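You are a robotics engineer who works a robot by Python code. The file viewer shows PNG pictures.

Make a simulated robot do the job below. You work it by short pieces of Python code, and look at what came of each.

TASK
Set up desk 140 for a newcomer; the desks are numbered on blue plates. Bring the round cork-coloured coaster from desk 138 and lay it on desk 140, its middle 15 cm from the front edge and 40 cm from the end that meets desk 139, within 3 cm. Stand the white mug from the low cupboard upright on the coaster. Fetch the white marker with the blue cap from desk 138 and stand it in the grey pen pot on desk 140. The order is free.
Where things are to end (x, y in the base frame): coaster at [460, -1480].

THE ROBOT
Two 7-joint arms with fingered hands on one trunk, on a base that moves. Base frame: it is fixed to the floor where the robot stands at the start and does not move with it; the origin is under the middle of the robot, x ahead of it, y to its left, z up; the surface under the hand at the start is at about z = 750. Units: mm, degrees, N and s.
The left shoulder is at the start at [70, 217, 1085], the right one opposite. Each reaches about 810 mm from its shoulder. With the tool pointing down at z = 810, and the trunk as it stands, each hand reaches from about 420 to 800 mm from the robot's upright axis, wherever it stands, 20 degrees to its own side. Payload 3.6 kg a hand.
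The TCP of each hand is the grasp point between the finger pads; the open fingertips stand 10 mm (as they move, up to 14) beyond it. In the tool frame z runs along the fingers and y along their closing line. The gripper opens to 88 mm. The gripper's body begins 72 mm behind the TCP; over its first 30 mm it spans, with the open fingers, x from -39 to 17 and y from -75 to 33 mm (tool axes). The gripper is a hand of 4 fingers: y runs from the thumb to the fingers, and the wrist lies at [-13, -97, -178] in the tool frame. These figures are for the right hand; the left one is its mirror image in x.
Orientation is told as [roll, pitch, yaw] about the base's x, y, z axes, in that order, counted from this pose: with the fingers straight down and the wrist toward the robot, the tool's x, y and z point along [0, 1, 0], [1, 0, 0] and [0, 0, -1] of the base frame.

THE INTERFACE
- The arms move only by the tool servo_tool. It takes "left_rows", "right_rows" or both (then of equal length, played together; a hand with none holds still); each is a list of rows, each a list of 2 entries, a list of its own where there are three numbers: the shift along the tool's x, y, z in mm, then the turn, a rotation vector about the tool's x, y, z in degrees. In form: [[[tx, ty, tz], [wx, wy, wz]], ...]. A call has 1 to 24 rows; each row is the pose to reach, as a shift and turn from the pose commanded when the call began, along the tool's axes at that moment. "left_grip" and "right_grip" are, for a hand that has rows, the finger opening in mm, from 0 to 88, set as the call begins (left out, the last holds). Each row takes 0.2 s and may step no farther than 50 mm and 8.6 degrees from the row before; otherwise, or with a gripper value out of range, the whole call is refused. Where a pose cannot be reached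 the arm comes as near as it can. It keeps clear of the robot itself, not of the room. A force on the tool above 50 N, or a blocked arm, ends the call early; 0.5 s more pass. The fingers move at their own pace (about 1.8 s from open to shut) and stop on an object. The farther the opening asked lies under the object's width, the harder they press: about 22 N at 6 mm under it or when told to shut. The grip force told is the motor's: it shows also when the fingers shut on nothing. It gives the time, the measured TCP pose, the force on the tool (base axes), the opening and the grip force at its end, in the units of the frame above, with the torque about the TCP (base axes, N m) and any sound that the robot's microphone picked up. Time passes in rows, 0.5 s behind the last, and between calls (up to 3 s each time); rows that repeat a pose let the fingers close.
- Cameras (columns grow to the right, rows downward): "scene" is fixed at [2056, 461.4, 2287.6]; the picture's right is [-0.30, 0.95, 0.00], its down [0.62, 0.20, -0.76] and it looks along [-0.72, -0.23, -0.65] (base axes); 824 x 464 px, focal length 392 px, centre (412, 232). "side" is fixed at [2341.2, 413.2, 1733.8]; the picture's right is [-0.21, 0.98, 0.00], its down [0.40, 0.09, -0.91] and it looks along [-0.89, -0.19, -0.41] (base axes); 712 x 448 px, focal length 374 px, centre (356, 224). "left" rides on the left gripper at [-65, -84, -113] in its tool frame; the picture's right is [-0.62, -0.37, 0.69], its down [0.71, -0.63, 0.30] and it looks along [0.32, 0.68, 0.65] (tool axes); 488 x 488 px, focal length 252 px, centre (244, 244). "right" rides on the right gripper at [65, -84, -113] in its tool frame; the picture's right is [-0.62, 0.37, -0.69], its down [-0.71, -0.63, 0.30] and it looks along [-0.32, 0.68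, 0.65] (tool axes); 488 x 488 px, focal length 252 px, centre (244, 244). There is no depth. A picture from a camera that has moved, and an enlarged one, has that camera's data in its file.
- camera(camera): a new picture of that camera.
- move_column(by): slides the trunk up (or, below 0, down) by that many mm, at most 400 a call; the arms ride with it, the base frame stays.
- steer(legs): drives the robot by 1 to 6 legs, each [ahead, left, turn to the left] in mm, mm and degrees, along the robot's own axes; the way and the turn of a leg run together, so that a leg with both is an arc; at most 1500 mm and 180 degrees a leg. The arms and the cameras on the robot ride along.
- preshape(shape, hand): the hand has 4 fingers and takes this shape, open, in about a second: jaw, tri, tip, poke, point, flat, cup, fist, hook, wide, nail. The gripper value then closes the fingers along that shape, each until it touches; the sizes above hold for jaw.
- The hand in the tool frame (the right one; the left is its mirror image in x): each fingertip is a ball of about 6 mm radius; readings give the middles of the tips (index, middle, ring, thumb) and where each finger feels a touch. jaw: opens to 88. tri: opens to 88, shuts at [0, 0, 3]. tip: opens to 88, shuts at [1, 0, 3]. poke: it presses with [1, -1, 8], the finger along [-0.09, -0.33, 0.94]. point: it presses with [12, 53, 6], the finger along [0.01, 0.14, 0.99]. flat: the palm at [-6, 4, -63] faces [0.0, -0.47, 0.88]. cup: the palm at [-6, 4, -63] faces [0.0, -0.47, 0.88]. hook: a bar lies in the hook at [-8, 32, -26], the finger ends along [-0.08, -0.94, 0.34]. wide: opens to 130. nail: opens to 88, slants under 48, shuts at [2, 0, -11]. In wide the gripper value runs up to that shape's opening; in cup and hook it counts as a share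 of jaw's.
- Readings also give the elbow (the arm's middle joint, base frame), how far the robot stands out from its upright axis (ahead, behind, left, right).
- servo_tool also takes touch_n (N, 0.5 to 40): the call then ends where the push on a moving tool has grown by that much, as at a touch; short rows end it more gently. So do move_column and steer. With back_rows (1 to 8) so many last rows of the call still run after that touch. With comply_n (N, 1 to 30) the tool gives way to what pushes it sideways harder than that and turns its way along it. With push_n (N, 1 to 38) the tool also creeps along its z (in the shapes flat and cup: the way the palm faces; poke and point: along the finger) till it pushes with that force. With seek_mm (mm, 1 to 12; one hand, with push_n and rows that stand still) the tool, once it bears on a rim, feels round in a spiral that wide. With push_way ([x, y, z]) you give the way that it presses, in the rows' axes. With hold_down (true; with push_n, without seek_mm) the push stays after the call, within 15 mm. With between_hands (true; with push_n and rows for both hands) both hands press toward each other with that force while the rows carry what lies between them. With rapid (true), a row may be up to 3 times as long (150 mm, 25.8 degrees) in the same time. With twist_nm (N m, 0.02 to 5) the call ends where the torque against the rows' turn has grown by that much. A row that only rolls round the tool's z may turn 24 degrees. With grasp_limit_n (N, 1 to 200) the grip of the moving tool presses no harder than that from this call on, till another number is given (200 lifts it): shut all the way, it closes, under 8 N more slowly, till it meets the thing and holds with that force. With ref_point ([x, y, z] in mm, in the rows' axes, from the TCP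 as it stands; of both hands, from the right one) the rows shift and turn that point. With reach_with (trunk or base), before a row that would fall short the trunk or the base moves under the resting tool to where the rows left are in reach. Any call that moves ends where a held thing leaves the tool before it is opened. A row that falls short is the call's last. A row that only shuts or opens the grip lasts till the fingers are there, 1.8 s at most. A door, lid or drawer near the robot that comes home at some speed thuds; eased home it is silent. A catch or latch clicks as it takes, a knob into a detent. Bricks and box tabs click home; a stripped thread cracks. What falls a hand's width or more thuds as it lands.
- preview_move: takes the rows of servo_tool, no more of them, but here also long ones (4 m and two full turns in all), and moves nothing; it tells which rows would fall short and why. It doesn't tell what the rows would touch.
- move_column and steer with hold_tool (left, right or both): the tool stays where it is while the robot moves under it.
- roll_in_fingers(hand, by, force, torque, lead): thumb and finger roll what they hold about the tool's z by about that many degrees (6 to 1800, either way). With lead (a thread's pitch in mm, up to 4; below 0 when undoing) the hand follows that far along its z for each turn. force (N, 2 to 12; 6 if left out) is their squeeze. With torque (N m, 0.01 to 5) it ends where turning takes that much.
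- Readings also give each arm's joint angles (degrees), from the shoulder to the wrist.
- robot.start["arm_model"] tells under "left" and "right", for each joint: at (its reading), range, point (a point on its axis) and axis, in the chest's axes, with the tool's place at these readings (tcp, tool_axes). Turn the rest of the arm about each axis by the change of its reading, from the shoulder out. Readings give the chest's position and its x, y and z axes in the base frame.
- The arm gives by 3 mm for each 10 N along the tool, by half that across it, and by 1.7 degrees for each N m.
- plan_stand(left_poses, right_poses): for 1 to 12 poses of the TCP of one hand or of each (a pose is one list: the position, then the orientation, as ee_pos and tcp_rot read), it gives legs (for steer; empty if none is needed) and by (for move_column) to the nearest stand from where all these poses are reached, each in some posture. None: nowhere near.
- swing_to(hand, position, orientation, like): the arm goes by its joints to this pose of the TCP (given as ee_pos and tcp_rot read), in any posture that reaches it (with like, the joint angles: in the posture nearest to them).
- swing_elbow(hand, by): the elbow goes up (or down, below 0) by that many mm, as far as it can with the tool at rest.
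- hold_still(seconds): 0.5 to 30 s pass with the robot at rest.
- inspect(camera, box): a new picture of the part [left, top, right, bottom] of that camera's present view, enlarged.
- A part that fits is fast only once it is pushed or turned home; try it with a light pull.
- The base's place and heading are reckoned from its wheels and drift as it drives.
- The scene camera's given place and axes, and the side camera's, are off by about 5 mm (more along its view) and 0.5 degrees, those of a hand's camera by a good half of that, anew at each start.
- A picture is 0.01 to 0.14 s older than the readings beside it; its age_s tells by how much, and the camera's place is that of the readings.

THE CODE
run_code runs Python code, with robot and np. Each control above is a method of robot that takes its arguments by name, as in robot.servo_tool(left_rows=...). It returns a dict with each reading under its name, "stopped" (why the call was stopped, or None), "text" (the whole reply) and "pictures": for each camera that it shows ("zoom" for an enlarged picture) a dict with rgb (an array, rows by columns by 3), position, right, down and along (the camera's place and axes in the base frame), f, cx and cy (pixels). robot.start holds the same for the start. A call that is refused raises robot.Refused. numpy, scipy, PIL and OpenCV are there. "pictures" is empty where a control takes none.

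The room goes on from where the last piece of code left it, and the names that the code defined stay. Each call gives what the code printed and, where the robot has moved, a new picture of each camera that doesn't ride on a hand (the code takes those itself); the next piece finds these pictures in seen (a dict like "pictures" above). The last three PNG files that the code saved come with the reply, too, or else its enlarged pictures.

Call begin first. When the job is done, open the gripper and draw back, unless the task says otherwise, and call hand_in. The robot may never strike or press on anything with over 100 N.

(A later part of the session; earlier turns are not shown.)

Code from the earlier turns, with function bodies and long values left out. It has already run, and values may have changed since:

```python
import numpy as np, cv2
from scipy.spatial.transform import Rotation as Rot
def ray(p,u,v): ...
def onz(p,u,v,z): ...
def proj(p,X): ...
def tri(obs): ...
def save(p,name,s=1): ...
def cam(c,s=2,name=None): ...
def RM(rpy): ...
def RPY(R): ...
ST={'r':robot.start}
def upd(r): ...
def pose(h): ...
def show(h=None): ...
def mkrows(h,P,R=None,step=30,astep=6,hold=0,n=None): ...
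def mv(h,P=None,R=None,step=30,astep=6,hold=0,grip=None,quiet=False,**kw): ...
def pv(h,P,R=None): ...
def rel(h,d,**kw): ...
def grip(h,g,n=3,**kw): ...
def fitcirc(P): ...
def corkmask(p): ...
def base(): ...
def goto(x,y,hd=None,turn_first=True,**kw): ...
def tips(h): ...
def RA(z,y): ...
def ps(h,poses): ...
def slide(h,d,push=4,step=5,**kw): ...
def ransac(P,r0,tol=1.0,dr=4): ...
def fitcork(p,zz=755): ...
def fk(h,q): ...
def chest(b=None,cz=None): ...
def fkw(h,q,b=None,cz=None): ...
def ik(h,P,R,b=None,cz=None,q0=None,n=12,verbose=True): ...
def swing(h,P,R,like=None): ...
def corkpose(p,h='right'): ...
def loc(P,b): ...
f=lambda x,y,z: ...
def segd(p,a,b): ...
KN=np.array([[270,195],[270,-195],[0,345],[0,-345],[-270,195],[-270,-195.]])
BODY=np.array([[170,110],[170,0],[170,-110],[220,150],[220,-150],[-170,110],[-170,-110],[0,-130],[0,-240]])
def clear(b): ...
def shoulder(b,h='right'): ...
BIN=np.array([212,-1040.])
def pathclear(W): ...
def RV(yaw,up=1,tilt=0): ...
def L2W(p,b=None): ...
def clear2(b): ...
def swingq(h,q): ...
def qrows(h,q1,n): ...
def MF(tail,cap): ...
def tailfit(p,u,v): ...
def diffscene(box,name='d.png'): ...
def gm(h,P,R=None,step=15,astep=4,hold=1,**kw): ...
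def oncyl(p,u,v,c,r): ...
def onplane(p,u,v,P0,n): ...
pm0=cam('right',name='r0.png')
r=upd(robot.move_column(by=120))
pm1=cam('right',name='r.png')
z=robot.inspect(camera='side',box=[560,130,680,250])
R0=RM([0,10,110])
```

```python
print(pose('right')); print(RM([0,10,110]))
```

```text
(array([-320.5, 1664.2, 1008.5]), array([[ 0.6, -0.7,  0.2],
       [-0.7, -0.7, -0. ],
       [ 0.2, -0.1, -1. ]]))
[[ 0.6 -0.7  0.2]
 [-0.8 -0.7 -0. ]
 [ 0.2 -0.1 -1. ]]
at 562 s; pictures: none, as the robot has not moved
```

```python
R0=np.array([[0,1,0],[1,0,0],[0,0,-1]],float)
Pq,Rq=pose('right')
print(Pq+Rq@np.array([65,-84,-113]), pm1['position'])
assert np.linalg.norm(Pq+Rq@np.array([65,-84,-113])-np.array(pm1['position']))<5
gm('right',[-310,1480,1010],RM([0,10,110]),step=10,astep=3,hold=1)
tips('right')
pm2=cam('right',name='r.png')
```

```text
[-359.1 1582.6 1134.6] [-358.4 1580.8 1134.6]
right pos [-310.7, 1479.1, 1012.0] rot [0.2, 9.9, 109.8] F [-0.8, -0.2, -3.1] gap 0.0 gf 21.7 q [39.9, 61.7, -46.1, 109.7, 50.5, -74.9, 44.7] elb [-1.9, 1251.7, 1187.4]
  t 566.5 base [-337.7, 900.4, 114.1] chest [-338.7, 898.3, 1288.3] out [565.0, 328.0, 559.0, 528.0] stopped None
[[5.5, 3.3, 4.6], [-10.0, 0.8, 2.2], [-22.0, -4.8, -2.0], [-0.9, -4.6, 1.3]] [[4.7, -0.2, 4.1], [-8.3, -2.2, 3.2], [-19.7, -8.0, -1.7], [0.2, -2.9, 0.6]]
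at 567 s; pictures: scene, side, r.png
```

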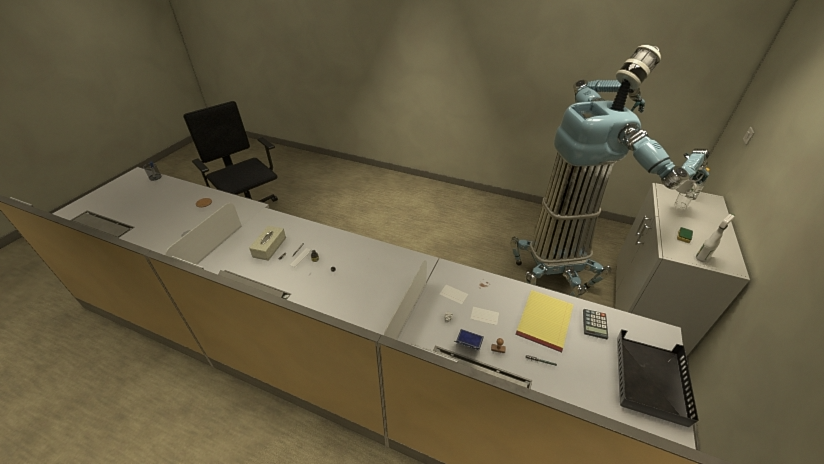

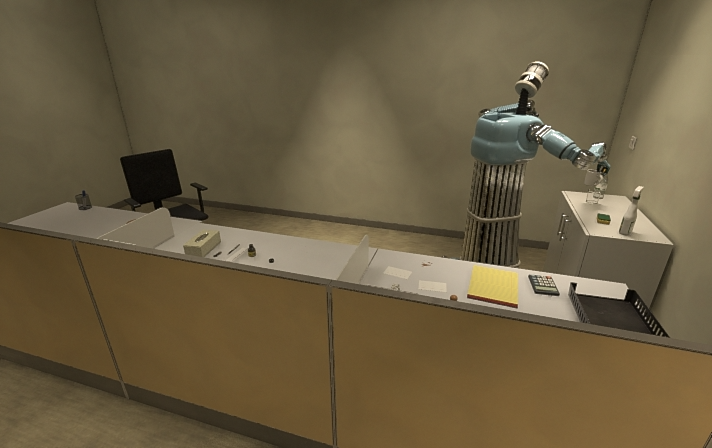

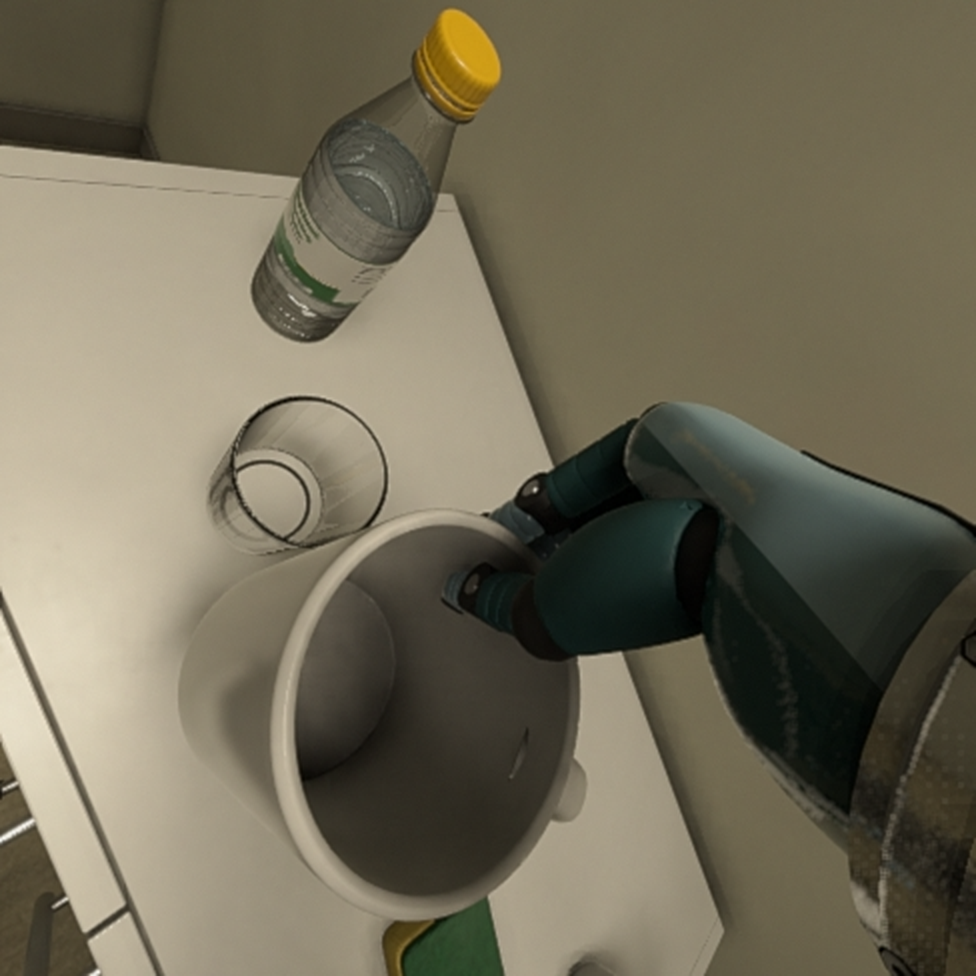

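```python
goto(-365,560)
tips('right')
pm3=cam('right',name='r.png')
```

```text
left pos [-762.5, 794.9, 1221.1] rot [0.1, 0.5, 127.9] F [0.6, -0.9, -0.2] gap 87.9 gf 0.1 q [87.3, 89.5, -60.3, 143.7, 78.4, -91.3, 65.1] elb [-857.5, 436.6, 1301.4]
right pos [-344.9, 1139.9, 1009.7] rot [0.0, 10.1, 110.4] F [0.9, 0.1, -2.5] gap 0.0 gf 21.8 q [40.0, 61.5, -46.2, 109.6, 50.2, -75.2, 44.7] elb [-34.1, 914.9, 1186.4]
  t 571.5 base [-368.2, 559.3, 115.3] chest [-365.7, 558.4, 1288.5] out [565.0, 323.0, 557.0, 529.0] stopped None
[[5.5, 3.3, 4.6], [-7.9, 2.2, 4.0], [-22.0, -4.8, -2.0], [0.2, -4.1, 1.6]] [[5.0, -0.4, 4.4], [-5.2, -1.9, 3.4], [-18.8, -7.1, -1.9], [0.6, -4.1, 2.1]]
at 572 s; pictures: scene, side, r.png
```

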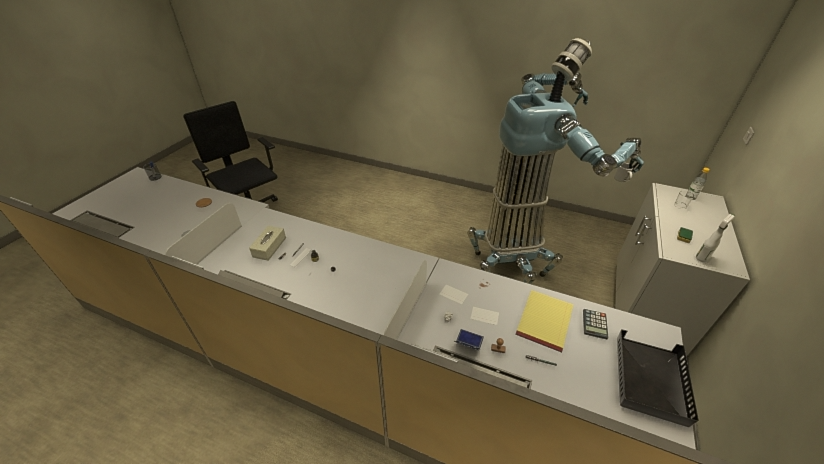

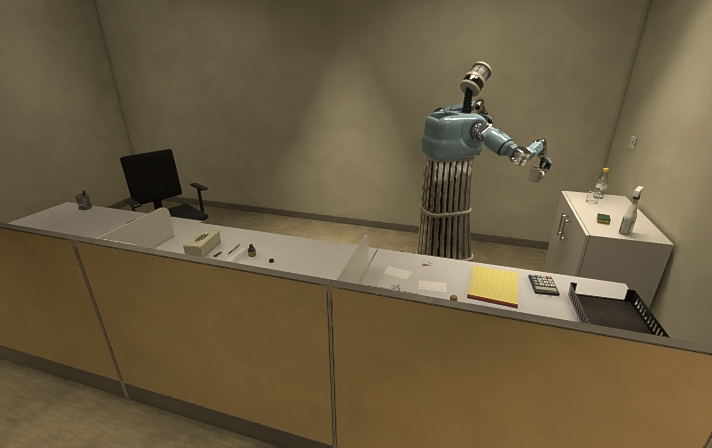

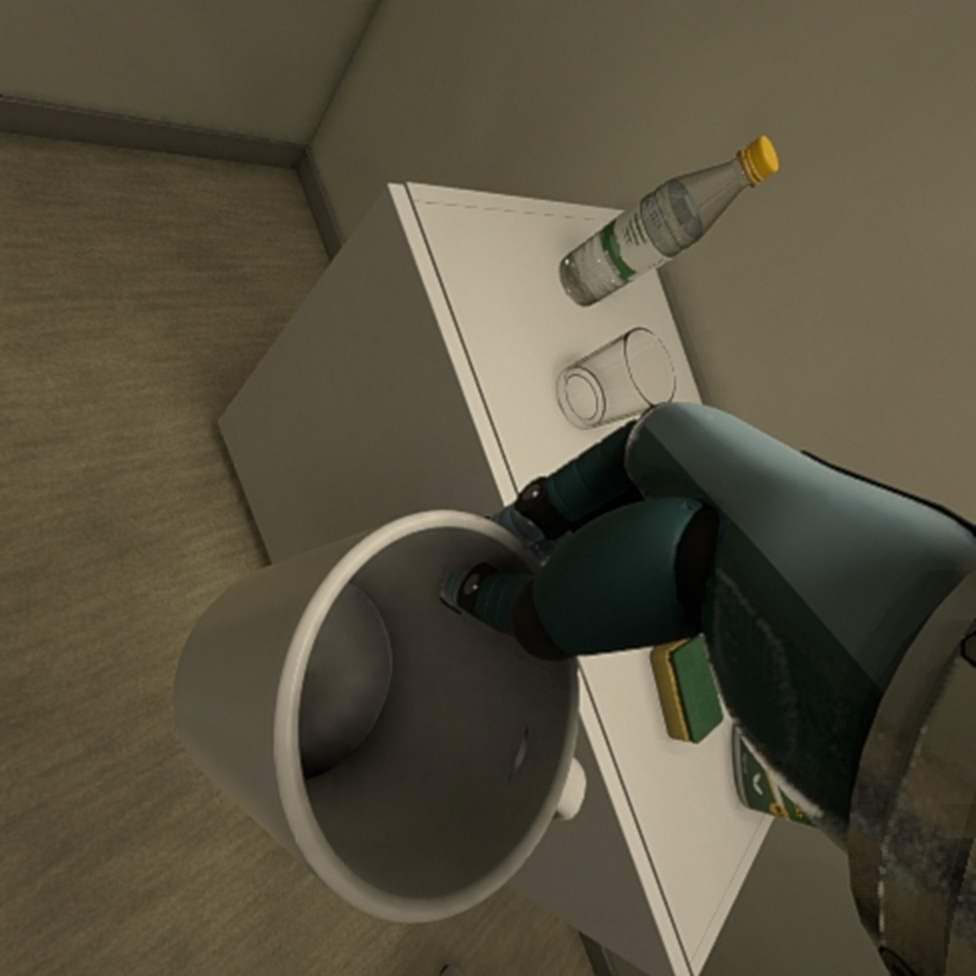

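```python
from scipy.optimize import least_squares
from scipy import ndimage as ndi
from PIL import Image, ImageDraw
_Pq,_Rq=pose('right')
TC=dict(position=_Rq.T@(np.array(pm3['position'])-_Pq),right=_Rq.T@np.array(pm3['right']),down=_Rq.T@np.array(pm3['down']),along=_Rq.T@np.array(pm3['along']),f=pm3['f'],cx=pm3['cx'],cy=pm3['cy'])
print(TC)
def tproj(X):
    d=np.atleast_2d(X)-TC['position'];z=d@TC['along']
    return np.c_[TC['cx']+TC['f']*(d@TC['right'])/z,TC['cy']+TC['f']*(d@TC['down'])/z]
def mugaxes(x):
    Rm=Rot.from_rotvec([x[3],x[4],0],degrees=True).as_matrix(); return np.array(x[:3]),Rm
def mugcirc(x,r,dz,th):
    c,Rm=mugaxes(x); return c+(np.c_[r*np.cos(th),r*np.sin(th),np.full(len(th),dz)])@Rm.T
def drawmug(p,x,name,H=89,Hi=82,rb=39,s=2):
    im=Image.fromarray(p['rgb']).resize((488*s,488*s),Image.BICUBIC);d=ImageDraw.Draw(im)
    th=np.radians(np.arange(0,360,6))
    for r,dz,col in((37.5,0,'red'),(35,Hi,'yellow'),(rb,H,'cyan')):
        for u,v in tproj(mugcirc(x,r,dz,th))*s: d.ellipse([u-1,v-1,u+1,v+1],fill=col)
    im.save(name)
x0=np.array([-2.5,-41,-19,-10,0.])
for sgn in (1,-1):
    x0[3]=10*sgn
    print(sgn,_Rq@mugaxes(x0)[1][:,2])
x0[3]=-10
drawmug(pm0,x0,'a.png')
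```

```text
{'position': array([  65.2,  -86.1, -112.1]), 'right': array([-0.6,  0.4, -0.7]), 'down': array([-0.7, -0.6,  0.3]), 'along': array([-0.3,  0.7,  0.7]), 'f': 251.6, 'cx': 244.0, 'cy': 244.0}
1 [ 0.1 -0.3 -0.9]
-1 [ 0. -0. -1.]
at 572 s; pictures: a.png
```

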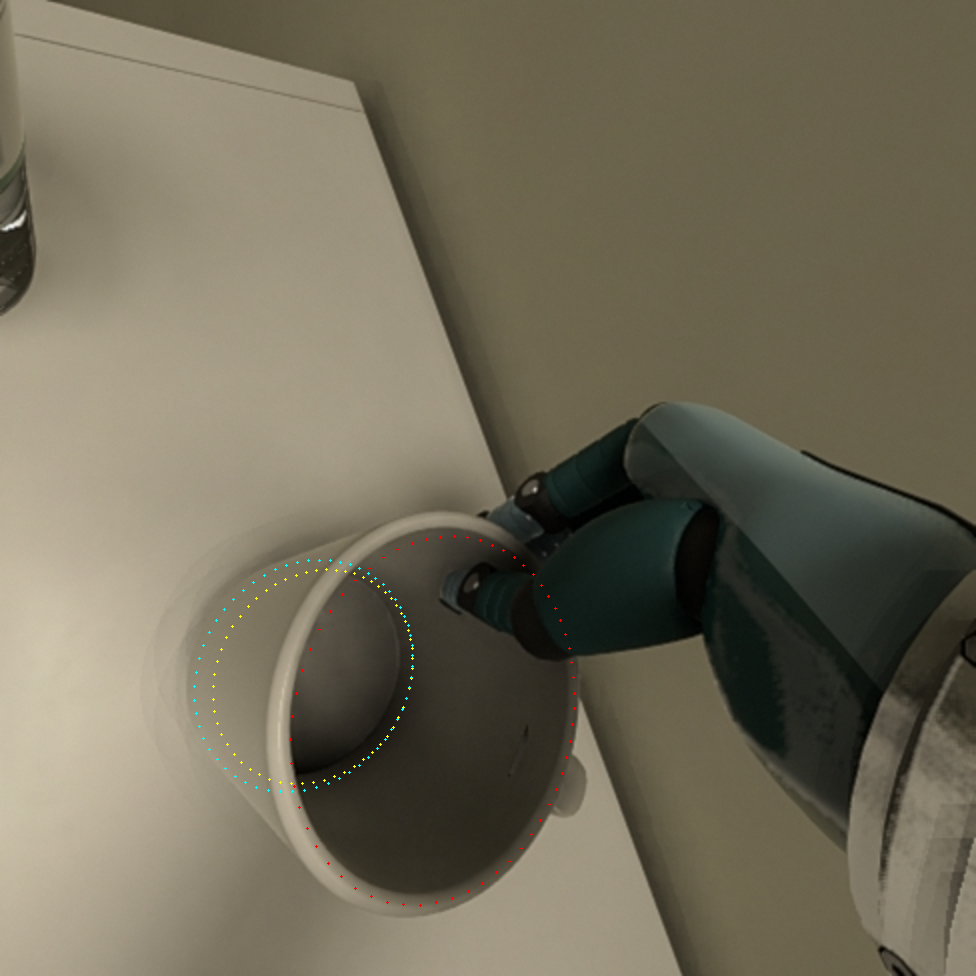

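```python
thf=np.radians(np.arange(0,360,0.5))
def dcurve(pts,C):
    out=[]
    T=np.roll(C,-1,0)-np.roll(C,1,0);T/=np.linalg.norm(T,axis=1)[:,None];N=np.c_[T[:,1],-T[:,0]]
    for q in pts:
        i=np.argmin(((C-q)**2).sum(1));out.append((q-C[i])@N[i])
    return np.array(out)
rimp=np.array([(440,519),(400,526),(360,547),(330,580),(303,628),(285,680),(278,735),(284,790),(300,842),(330,882),(370,903),(410,906),(460,895),(500,872),(540,825),(563,775),(574,720),(573,675),(490,530)])/2
inb=np.array([(352,576),(378,595),(394,630),(399,665),(390,705),(370,738),(340,762),(305,773)])/2
oub=np.array([(187,680),(192,645),(210,608),(240,580),(192,720),(205,750)])/2
def res(y,rimp,inb,oub):
    x=y[:5];Hi,H,ri,rb=y[5:9]
    return np.r_[dcurve(rimp,tproj(mugcirc(x,37.5,0,thf))),dcurve(inb,tproj(mugcirc(x,ri,Hi,thf))),dcurve(oub,tproj(mugcirc(x,rb,H,thf))),(ri-35)*.5,(rb-39.5)*.5]
s=least_squares(res,np.r_[x0,82,89,35,39],args=(rimp,inb,oub),diff_step=1e-3)
print(s.x.round(1),np.abs(s.fun).mean())
Y0=s.x.copy()
def refine(p,y,it=4,fix=True):
    g=ndi.gaussian_filter(p['rgb'].astype(float).mean(2),0.6)
    def samp(Q): return ndi.map_coordinates(g,[Q[...,1]-.5,Q[...,0]-.5],order=1,mode='nearest')
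    def find(C,ref,kind,w):
        T=np.roll(C,-1,0)-np.roll(C,1,0);T/=np.linalg.norm(T,axis=1)[:,None];N=np.c_[T[:,1],-T[:,0]]
        if ((C-C.mean(0))*N).sum()<0:N=-N
        out=[]
        for i in ref:
            ts=np.arange(-w,w+.01,.25)
            v=np.mean([samp(C[i]+T[i]*k+ts[:,None]*N[i]) for k in(-1.5,0,1.5)],0)
            d=np.gradient(v)
            if kind=='up':j=np.argmax(d)
            elif kind=='dn':j=np.argmin(d)
            else:j=np.argmax(np.abs(d))
            out.append(C[i]+ts[j]*N[i])
        return np.array(out)
    def idx(pts,C): return sorted(set(int(np.argmin(((C-q)**2).sum(1))) for q in pts))
    def dens(ii):
        o=[]
        for i in ii:o+=[(i+k)%720 for k in(-6,0,6)]
        return o
    Ir=dens(idx(rimp[:-2],tproj(mugcirc(Y0[:5],37.5,0,thf))));Ii=dens(idx(inb[1:-1],tproj(mugcirc(Y0[:5],Y0[7],Y0[5],thf))));Io=dens(idx(oub,tproj(mugcirc(Y0[:5],Y0[8],Y0[6],thf))))
    y=y.copy()
    def inner(x):
        # inner silhouette of the rim torus
        C3=mugcirc(x,37.5,0,thf);C=tproj(C3);z=(C3-TC['position'])@TC['along']
        T=np.roll(C,-1,0)-np.roll(C,1,0);T/=np.linalg.norm(T,axis=1)[:,None];N=np.c_[T[:,1],-T[:,0]]
        if ((C-C.mean(0))*N).sum()<0:N=-N
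        return C-N*(2.2*TC['f']/z)[:,None]
    for k in range(it):
        w=6 if k<2 else 3
        a=find(inner(y[:5]),Ir,'up',w);b=find(tproj(mugcirc(y[:5],y[7],y[5],thf)),Ii,'dn',w);c=find(tproj(mugcirc(y[:5],y[8],y[6],thf)),Io,'any',w)
        def f(z):
            yy=np.r_[z,y[5:]] if fix else z
            e=[dcurve(a,inner(yy[:5])),dcurve(b,tproj(mugcirc(yy[:5],yy[7],yy[5],thf))),dcurve(c,tproj(mugcirc(yy[:5],yy[8],yy[6],thf)))]
            if not fix:e.append([(yy[7]-35)*.5,(yy[8]-39.5)*.5])
            return np.concatenate(e)
        s=least_squares(f,y[:5] if fix else y,diff_step=1e-3,loss='soft_l1',f_scale=.5)
        y=np.r_[s.x,y[5:]] if fix else s.x
    return y,np.median(np.abs(s.fun))
Y1,e=refine(pm0,Y0,fix=False);print(Y1.round(1),e)
y=Y1
for p in (pm0,pm1,pm2,pm3):
    y,e=refine(p,y);c,Rm=mugaxes(y);tip=np.array([0,-3,2.])
    print(y[:5].round(1),round(e,2),'thumb depth below rim',round(float((tip-c)@Rm[:,2]),1))
YM=y
drawmug(pm3,y,'a.png',H=y[6],Hi=y[5],rb=y[8])
```

```text
[  2.9 -42.3 -24.3  -9.    0.5  82.8  88.9  32.9  36.7] 0.7761386733606288
[  3.1 -41.9 -25.6 -10.9  -3.3 105.5 156.5  35.9  40.3] 0.263628637079233
[  3.1 -41.9 -25.6 -10.9  -3.2] 0.28 thumb depth below rim 34.6
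[  2.9 -41.6 -24.8 -10.2  -4.4] 0.76 thumb depth below rim 33.3
[  3.1 -41.6 -26.2  -9.2  -3.5] 0.56 thumb depth below rim 34.2
[  2.2 -41.5 -25.8  -9.   -2.9] 1.03 thumb depth below rim 33.6
at 572 s; pictures: a.png
```

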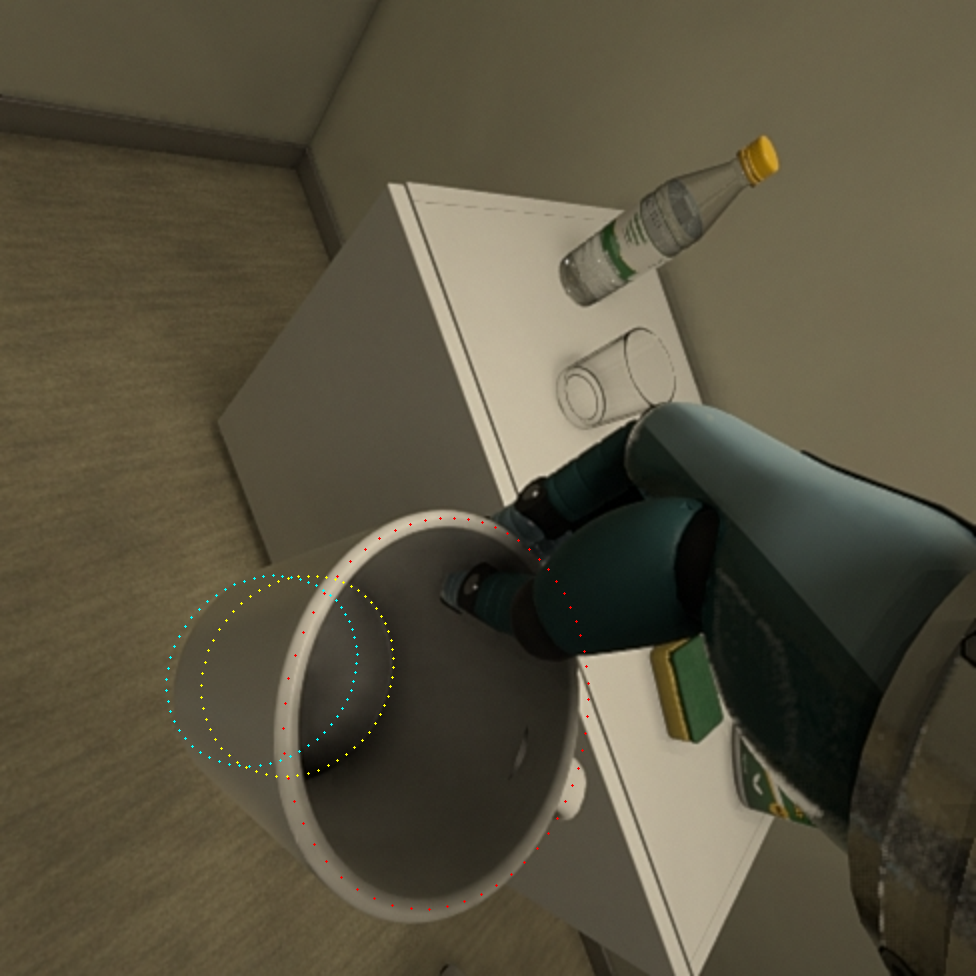

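```python
goto(-385,300,13,turn_first=False)
tips('right')
pm4=cam('right',name='r.png')
```

```text
left pos [-80.5, 645.1, 1220.4] rot [0.1, 0.6, 28.2] F [0.4, -0.4, -0.1] gap 87.9 gf 0.1 q [87.3, 89.4, -60.2, 143.7, 78.3, -91.4, 65.1] elb [-418.4, 798.1, 1300.9]
right pos [185.7, 176.9, 1011.2] rot [-0.1, 10.1, 10.5] F [0.3, 1.3, -2.6] gap 0.0 gf 22.4 q [40.0, 61.4, -46.2, 109.5, 50.1, -75.2, 44.7] elb [-89.7, -91.4, 1184.5]
  t 586.5 base [-384.0, 293.2, 15.2] chest [-383.9, 296.6, 1288.7] out [566.0, 321.0, 559.0, 528.0] stopped None
[[5.5, 3.3, 4.6], [-9.6, 1.0, 2.7], [-22.0, -4.8, -2.0], [0.2, -4.1, 1.6]] [[3.2, -0.4, 3.8], [-6.7, -1.8, 3.1], [-19.6, -7.6, -1.6], [-0.5, -4.4, 1.6]]
at 586 s; pictures: scene, side, r.png
```

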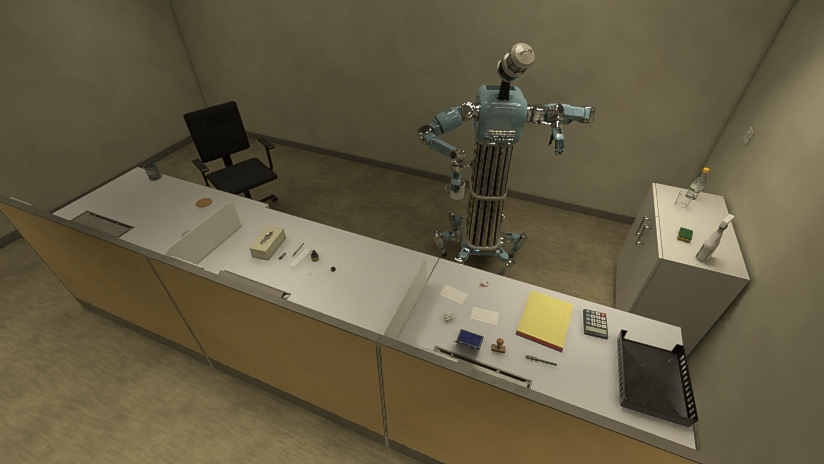

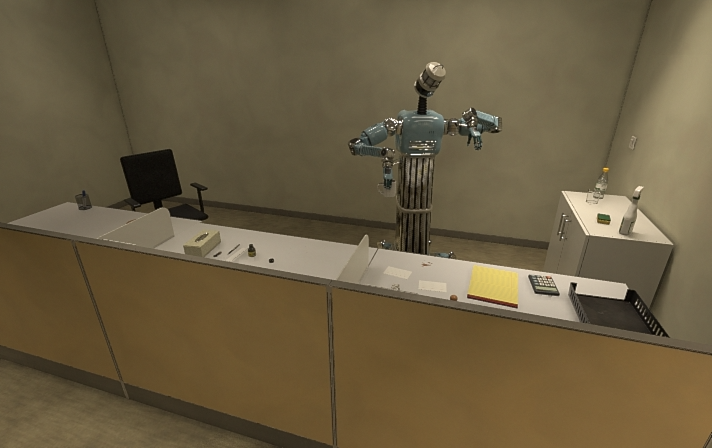

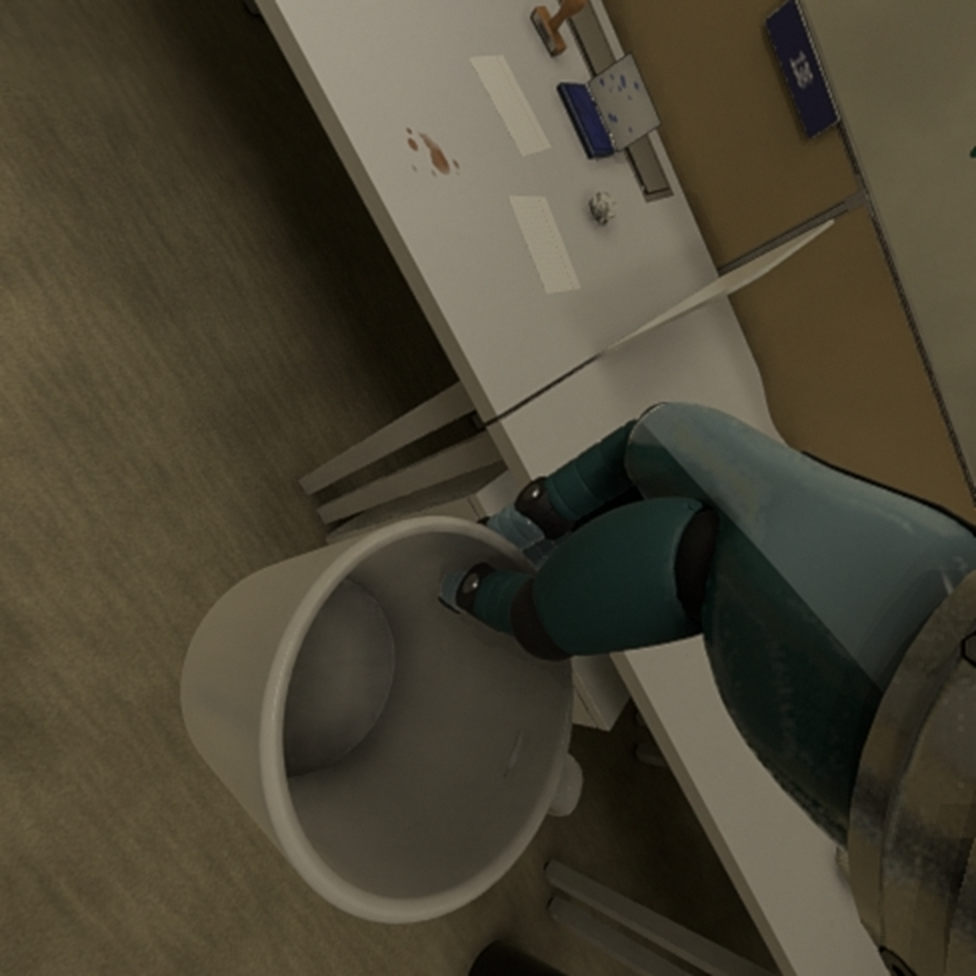

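```python
goto(-385,-250,13)
tips('right')
pm5=cam('right',name='r.png')
```

```text
left pos [-70.0, 100.8, 1219.8] rot [0.0, 0.5, 26.5] F [0.5, -0.2, 0.0] gap 87.9 gf 0.1 q [87.2, 89.4, -60.2, 143.7, 78.3, -91.4, 65.1] elb [-402.5, 261.8, 1303.1]
right pos [183.7, -374.8, 1011.4] rot [-0.2, 10.0, 8.9] F [-0.4, 0.4, -3.6] gap 0.0 gf 22.2 q [40.0, 61.4, -46.2, 109.5, 50.1, -75.2, 44.7] elb [-94.5, -634.4, 1186.2]
  t 594.7 base [-379.6, -242.0, 13.5] chest [-382.5, -241.1, 1288.9] out [565.0, 323.0, 561.0, 526.0] stopped None
[[5.8, 2.5, 4.1], [-8.9, 2.1, 2.8], [-22.0, -4.8, -2.0], [0.7, -4.2, 2.6]] [[5.2, -0.2, 4.2], [-7.2, -1.9, 3.2], [-19.4, -6.8, -2.3], [0.7, -4.2, 1.8]]
at 595 s; pictures: scene, side, r.png
```

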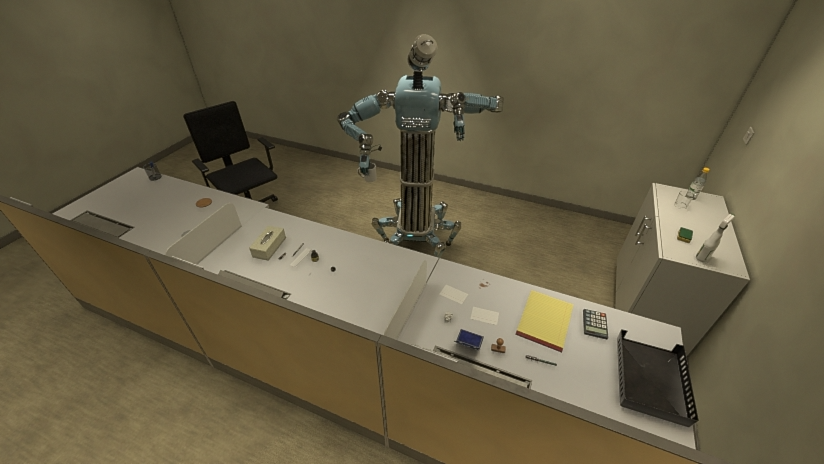

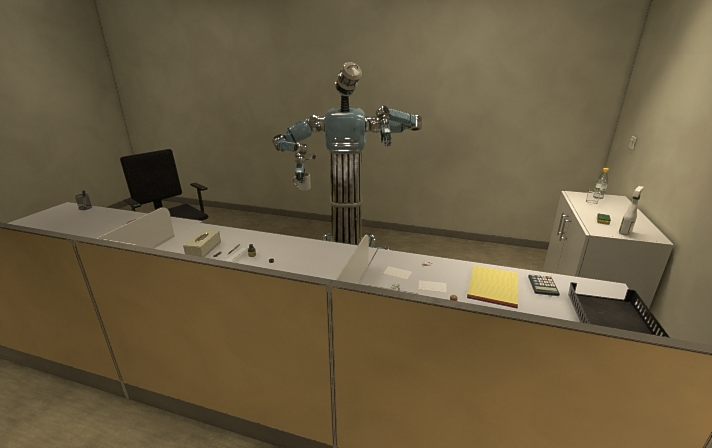

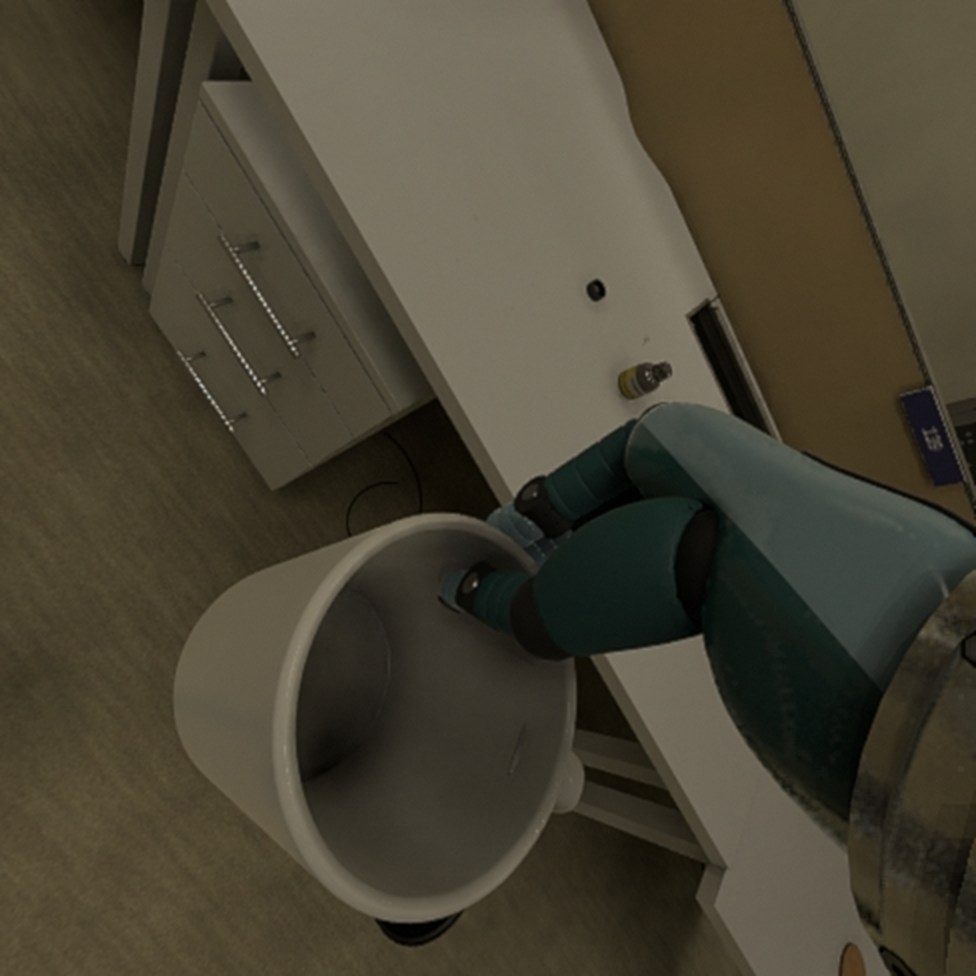

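```python
goto(-385,-790,13)
tips('right')
pl6=cam('left',name='l.png')
pm6=cam('right',name='r.png')
print(proj(pm6,[347,-1070,742.3]),proj(pm6,[461,-1483,747]))
```

```text
left pos [-73.3, -435.0, 1221.0] rot [-0.2, 0.6, 25.8] F [-1.0, -0.7, -0.7] gap 87.9 gf 0.0 q [87.1, 89.5, -60.2, 143.7, 78.3, -91.3, 65.1] elb [-401.5, -273.9, 1301.5]
right pos [175.2, -914.2, 1010.5] rot [-0.2, 10.0, 8.3] F [0.0, -0.4, -3.3] gap 0.0 gf 21.9 q [39.9, 61.5, -46.2, 109.6, 50.1, -75.2, 44.7] elb [-110.4, -1172.5, 1185.2]
  t 602.4 base [-385.5, -770.1, 13.1] chest [-388.3, -773.4, 1288.8] out [565.0, 331.0, 563.0, 525.0] stopped None
[[5.0, 3.4, 3.8], [-10.2, 0.6, 3.2], [-22.0, -4.8, -2.0], [0.0, -3.9, 2.0]] [[4.8, 0.0, 3.6], [-8.3, -1.6, 3.1], [-19.4, -7.7, -1.8], [0.2, -3.2, 1.9]]
[247.8 297.4] [357.  385.7]
at 602 s; pictures: scene, side, l.png, r.png
```

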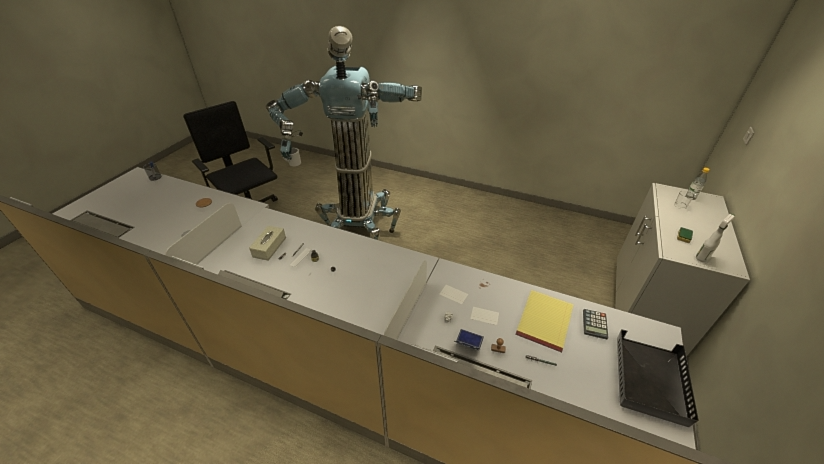

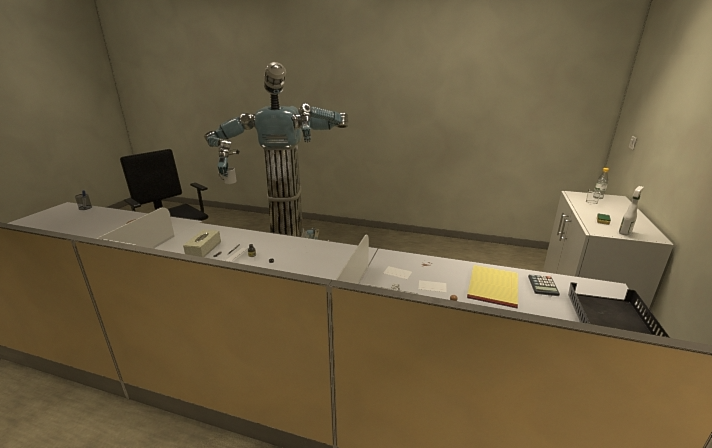

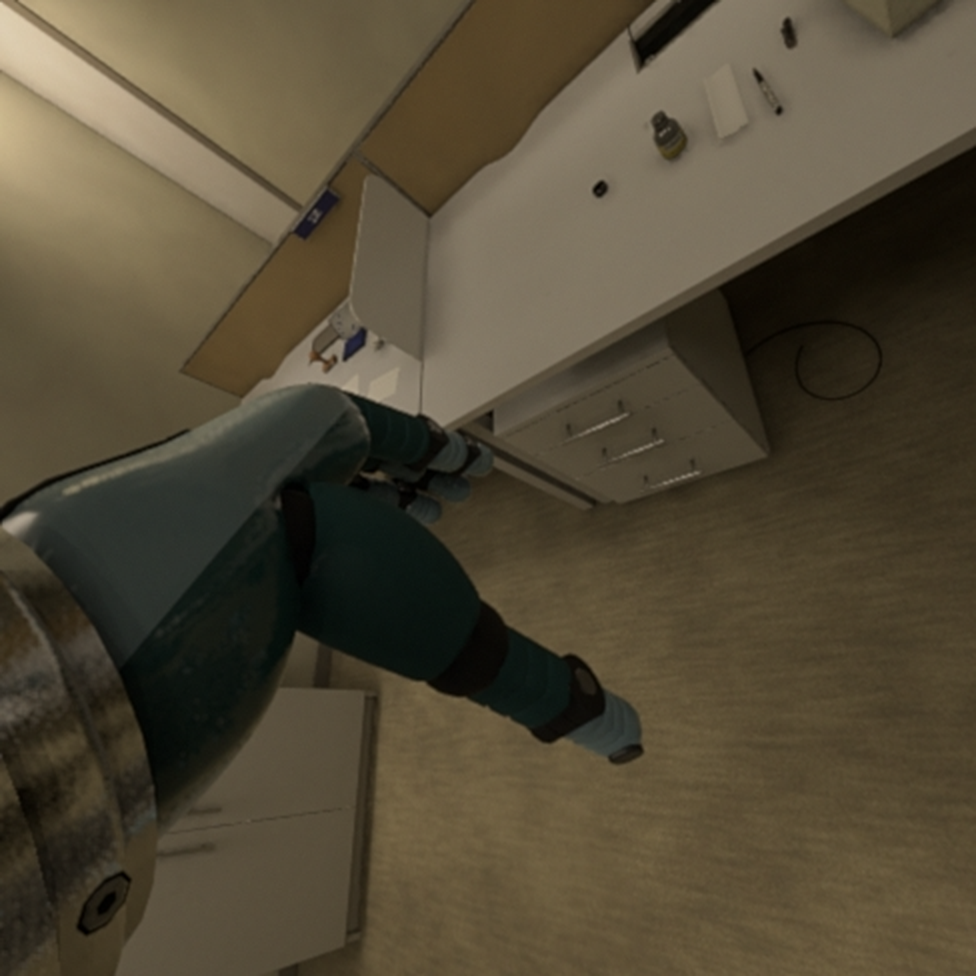

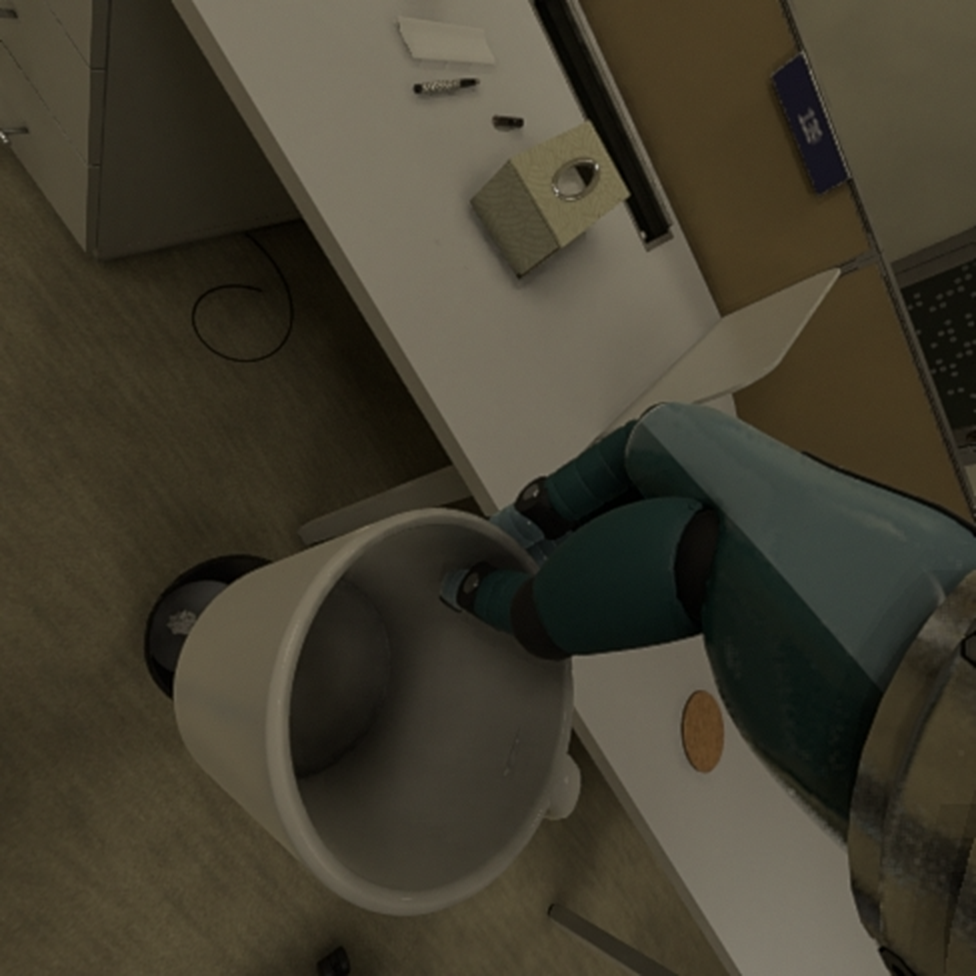

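```python
print('coaster',onz(pm6,703/2,731/2,747))
for q in [(195,0),(330,230),(480,475),(574,708),(650,832),(735,975)]:
    print('edge',q,onz(pm6,q[0]/2,q[1]/2,750 if q[1]<600 else 742.3))
print('BIN',BIN)
for zz in (280,300,320):
    pts=np.array([onz(pm6,u/2,v/2,zz) for u,v in [(268,560),(240,555),(200,565),(168,590),(147,625),(146,660),(170,697)]])
    print(zz,fitcirc(pts))
print('wheel',onz(pm6,335/2,963/2,30))
print(KN,BODY)
```

```text
coaster [  483.7 -1433.8   747. ]
edge (195, 0) [ 437.  -508.7  750. ]
edge (330, 230) [ 421.8 -706.6  750. ]
edge (480, 475) [ 408.7 -967.4  750. ]
edge (574, 708) [  344.9 -1227.9   742.3]
edge (650, 832) [  331.7 -1413.9   742.3]
edge (735, 975) [  311.  -1657.2   742.3]
BIN [  212. -1040.]
280 (array([  222.6, -1014.4]), np.float64(114.91247625275366), np.float64(0.8559599844789894))
300 (array([  219.8, -1010.8]), np.float64(112.22979909032428), np.float64(0.8359772604336986))
320 (array([  217. , -1007.2]), np.float64(109.54712192789466), np.float64(0.8159945363884421))
wheel [    3.6 -1684.4    30. ]
[[ 270.  195.]
 [ 270. -195.]
 [   0.  345.]
 [   0. -345.]
 [-270.  195.]
 [-270. -195.]] [[ 170  110]
 [ 170    0]
 [ 170 -110]
 [ 220  150]
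 [ 220 -150]
 [-170  110]
 [-170 -110]
 [   0 -130]
 [   0 -240]]
at 602 s; pictures: none, as the robot has not moved
```

```python
pathclear([(-403,-808,13),(-370,-1000,13),(-305,-1110,13),(-218,-1149,13)])
q0=ST['r']['right_joint angles']
for b in [(-305,-1110,13),(-260,-1130,13),(-218,-1149,13)]:
  for cz in (1100,1160):
    for yaw in (0,-15):
        P=[461+37*np.cos(np.radians(yaw)),-1483+37*np.sin(np.radians(yaw)),811]
        try: print(b,clear(b),cz,yaw,ik('right',P,RM([0,8,yaw]),b=np.array(b,float),cz=cz,q0=q0,n=1))
        except Exception as e: print('err',e)
```

```text
[-403. -808.   13.] [ -370. -1000.    13.] [126 147]
[ -370. -1000.    13.] [ -305. -1110.    13.] [122  64]
[ -305. -1110.    13.] [ -218. -1149.    13.] [94 64]
   none
(-305, -1110, 13) (130, 64) 1100 0 []
   none
(-305, -1110, 13) (130, 64) 1100 -15 []
   none
(-305, -1110, 13) (130, 64) 1160 0 []
   none
(-305, -1110, 13) (130, 64) 1160 -15 []
   q [ 72.  35. -38.  16.  53. -57. -13.] margin 14 elbow [  117. -1412.  1046.]
(-260, -1130, 13) (114, 82) 1100 0 [array([ 71.5,  34.6, -38.1,  15.7,  53.3, -57. , -13.4])]
   q [ 69.  39. -48.  26.  53. -58.  11.] margin 24 elbow [  107. -1430.  1035.]
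(-260, -1130, 13) (114, 82) 1100 -15 [array([ 68.8,  39.1, -48.4,  25.5,  52.8, -58. ,  11.1])]
   none
(-260, -1130, 13) (114, 82) 1160 0 []
   none
(-260, -1130, 13) (114, 82) 1160 -15 []
   q [ 59.  55. -55.  56.  66. -59.  10.] margin 54 elbow [  104. -1517.  1023.]
(-218, -1149, 13) (94, 101) 1100 0 [array([ 59.1,  55.2, -54.9,  55.9,  66. , -59. ,  10.2])]
   q [ 61.  56. -59.  58.  60. -61.  30.] margin 54 elbow [  104. -1520.  1028.]
(-218, -1149, 13) (94, 101) 1100 -15 [array([ 60.9,  56.3, -59.3,  58.1,  59.6, -60.9,  30. ])]
   q [ 49.  47. -39.  48.  56. -56.   4.] margin 46 elbow [  106. -1491.  1043.]
(-218, -1149, 13) (94, 101) 1160 0 [array([ 48.9,  46.7, -38.9,  48.4,  55.9, -56.2,   4.4])]
   q [ 50.  49. -45.  51.  50. -57.  26.] margin 49 elbow [  104. -1497.  1049.]
(-218, -1149, 13) (94, 101) 1160 -15 [array([ 50.2,  48.7, -44.9,  50.9,  50.4, -57.1,  25.8])]
at 602 s; pictures: none, as the robot has not moved
```

```python
OFF=np.array([18,38.])
goto(-352,-962,13)
if not ST['r']['stopped']:
    goto(-275,-1065,13)
tips('right')
pm7=cam('right',name='r.png')
z=robot.inspect(camera='scene',box=[170,130,370,260]); save(z['pictures']['zoom'],'z.png',1)
```

```text
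left pos [-38.4, -629.0, 1219.6] rot [-0.3, 0.8, 25.6] F [-0.3, 0.8, 0.2] gap 87.9 gf 0.1 q [87.1, 89.4, -60.1, 143.7, 78.3, -91.3, 65.1] elb [-367.9, -465.5, 1301.1]
right pos [207.5, -1108.8, 1011.5] rot [-0.3, 10.0, 8.1] F [0.4, 0.3, -2.9] gap 0.0 gf 22.3 q [39.9, 61.5, -46.1, 109.6, 50.2, -75.2, 44.6] elb [-78.8, -1369.6, 1186.3]
  t 606.1 base [-354.5, -971.0, 12.8] chest [-355.5, -965.9, 1289.4] out [566.0, 327.0, 563.0, 524.0] stopped None
left pos [42.8, -729.7, 1221.5] rot [0.2, 0.5, 25.6] F [0.2, 0.3, 1.1] gap 87.9 gf 0.1 q [87.1, 89.5, -60.1, 143.8, 78.3, -91.3, 65.1] elb [-285.6, -561.1, 1301.2]
right pos [289.6, -1209.1, 1010.1] rot [0.0, 10.0, 8.2] F [0.1, -0.9, -3.0] gap 0.0 gf 21.6 q [40.0, 61.4, -46.1, 109.5, 50.1, -75.2, 44.6] elb [3.2, -1461.1, 1187.3]
  t 608.8 base [-275.5, -1064.5, 12.5] chest [-274.1, -1065.6, 1288.7] out [565.0, 325.0, 557.0, 529.0] stopped None
[[5.9, 2.6, 4.9], [-9.8, 2.7, 3.2], [-22.7, -1.5, -1.3], [0.3, -3.8, 2.3]] [[4.6, -0.1, 3.7], [-9.7, -0.6, 3.4], [-19.9, -6.5, -1.3], [0.3, -3.2, 1.6]]
at 609 s; pictures: scene, side, r.png, z.png
```

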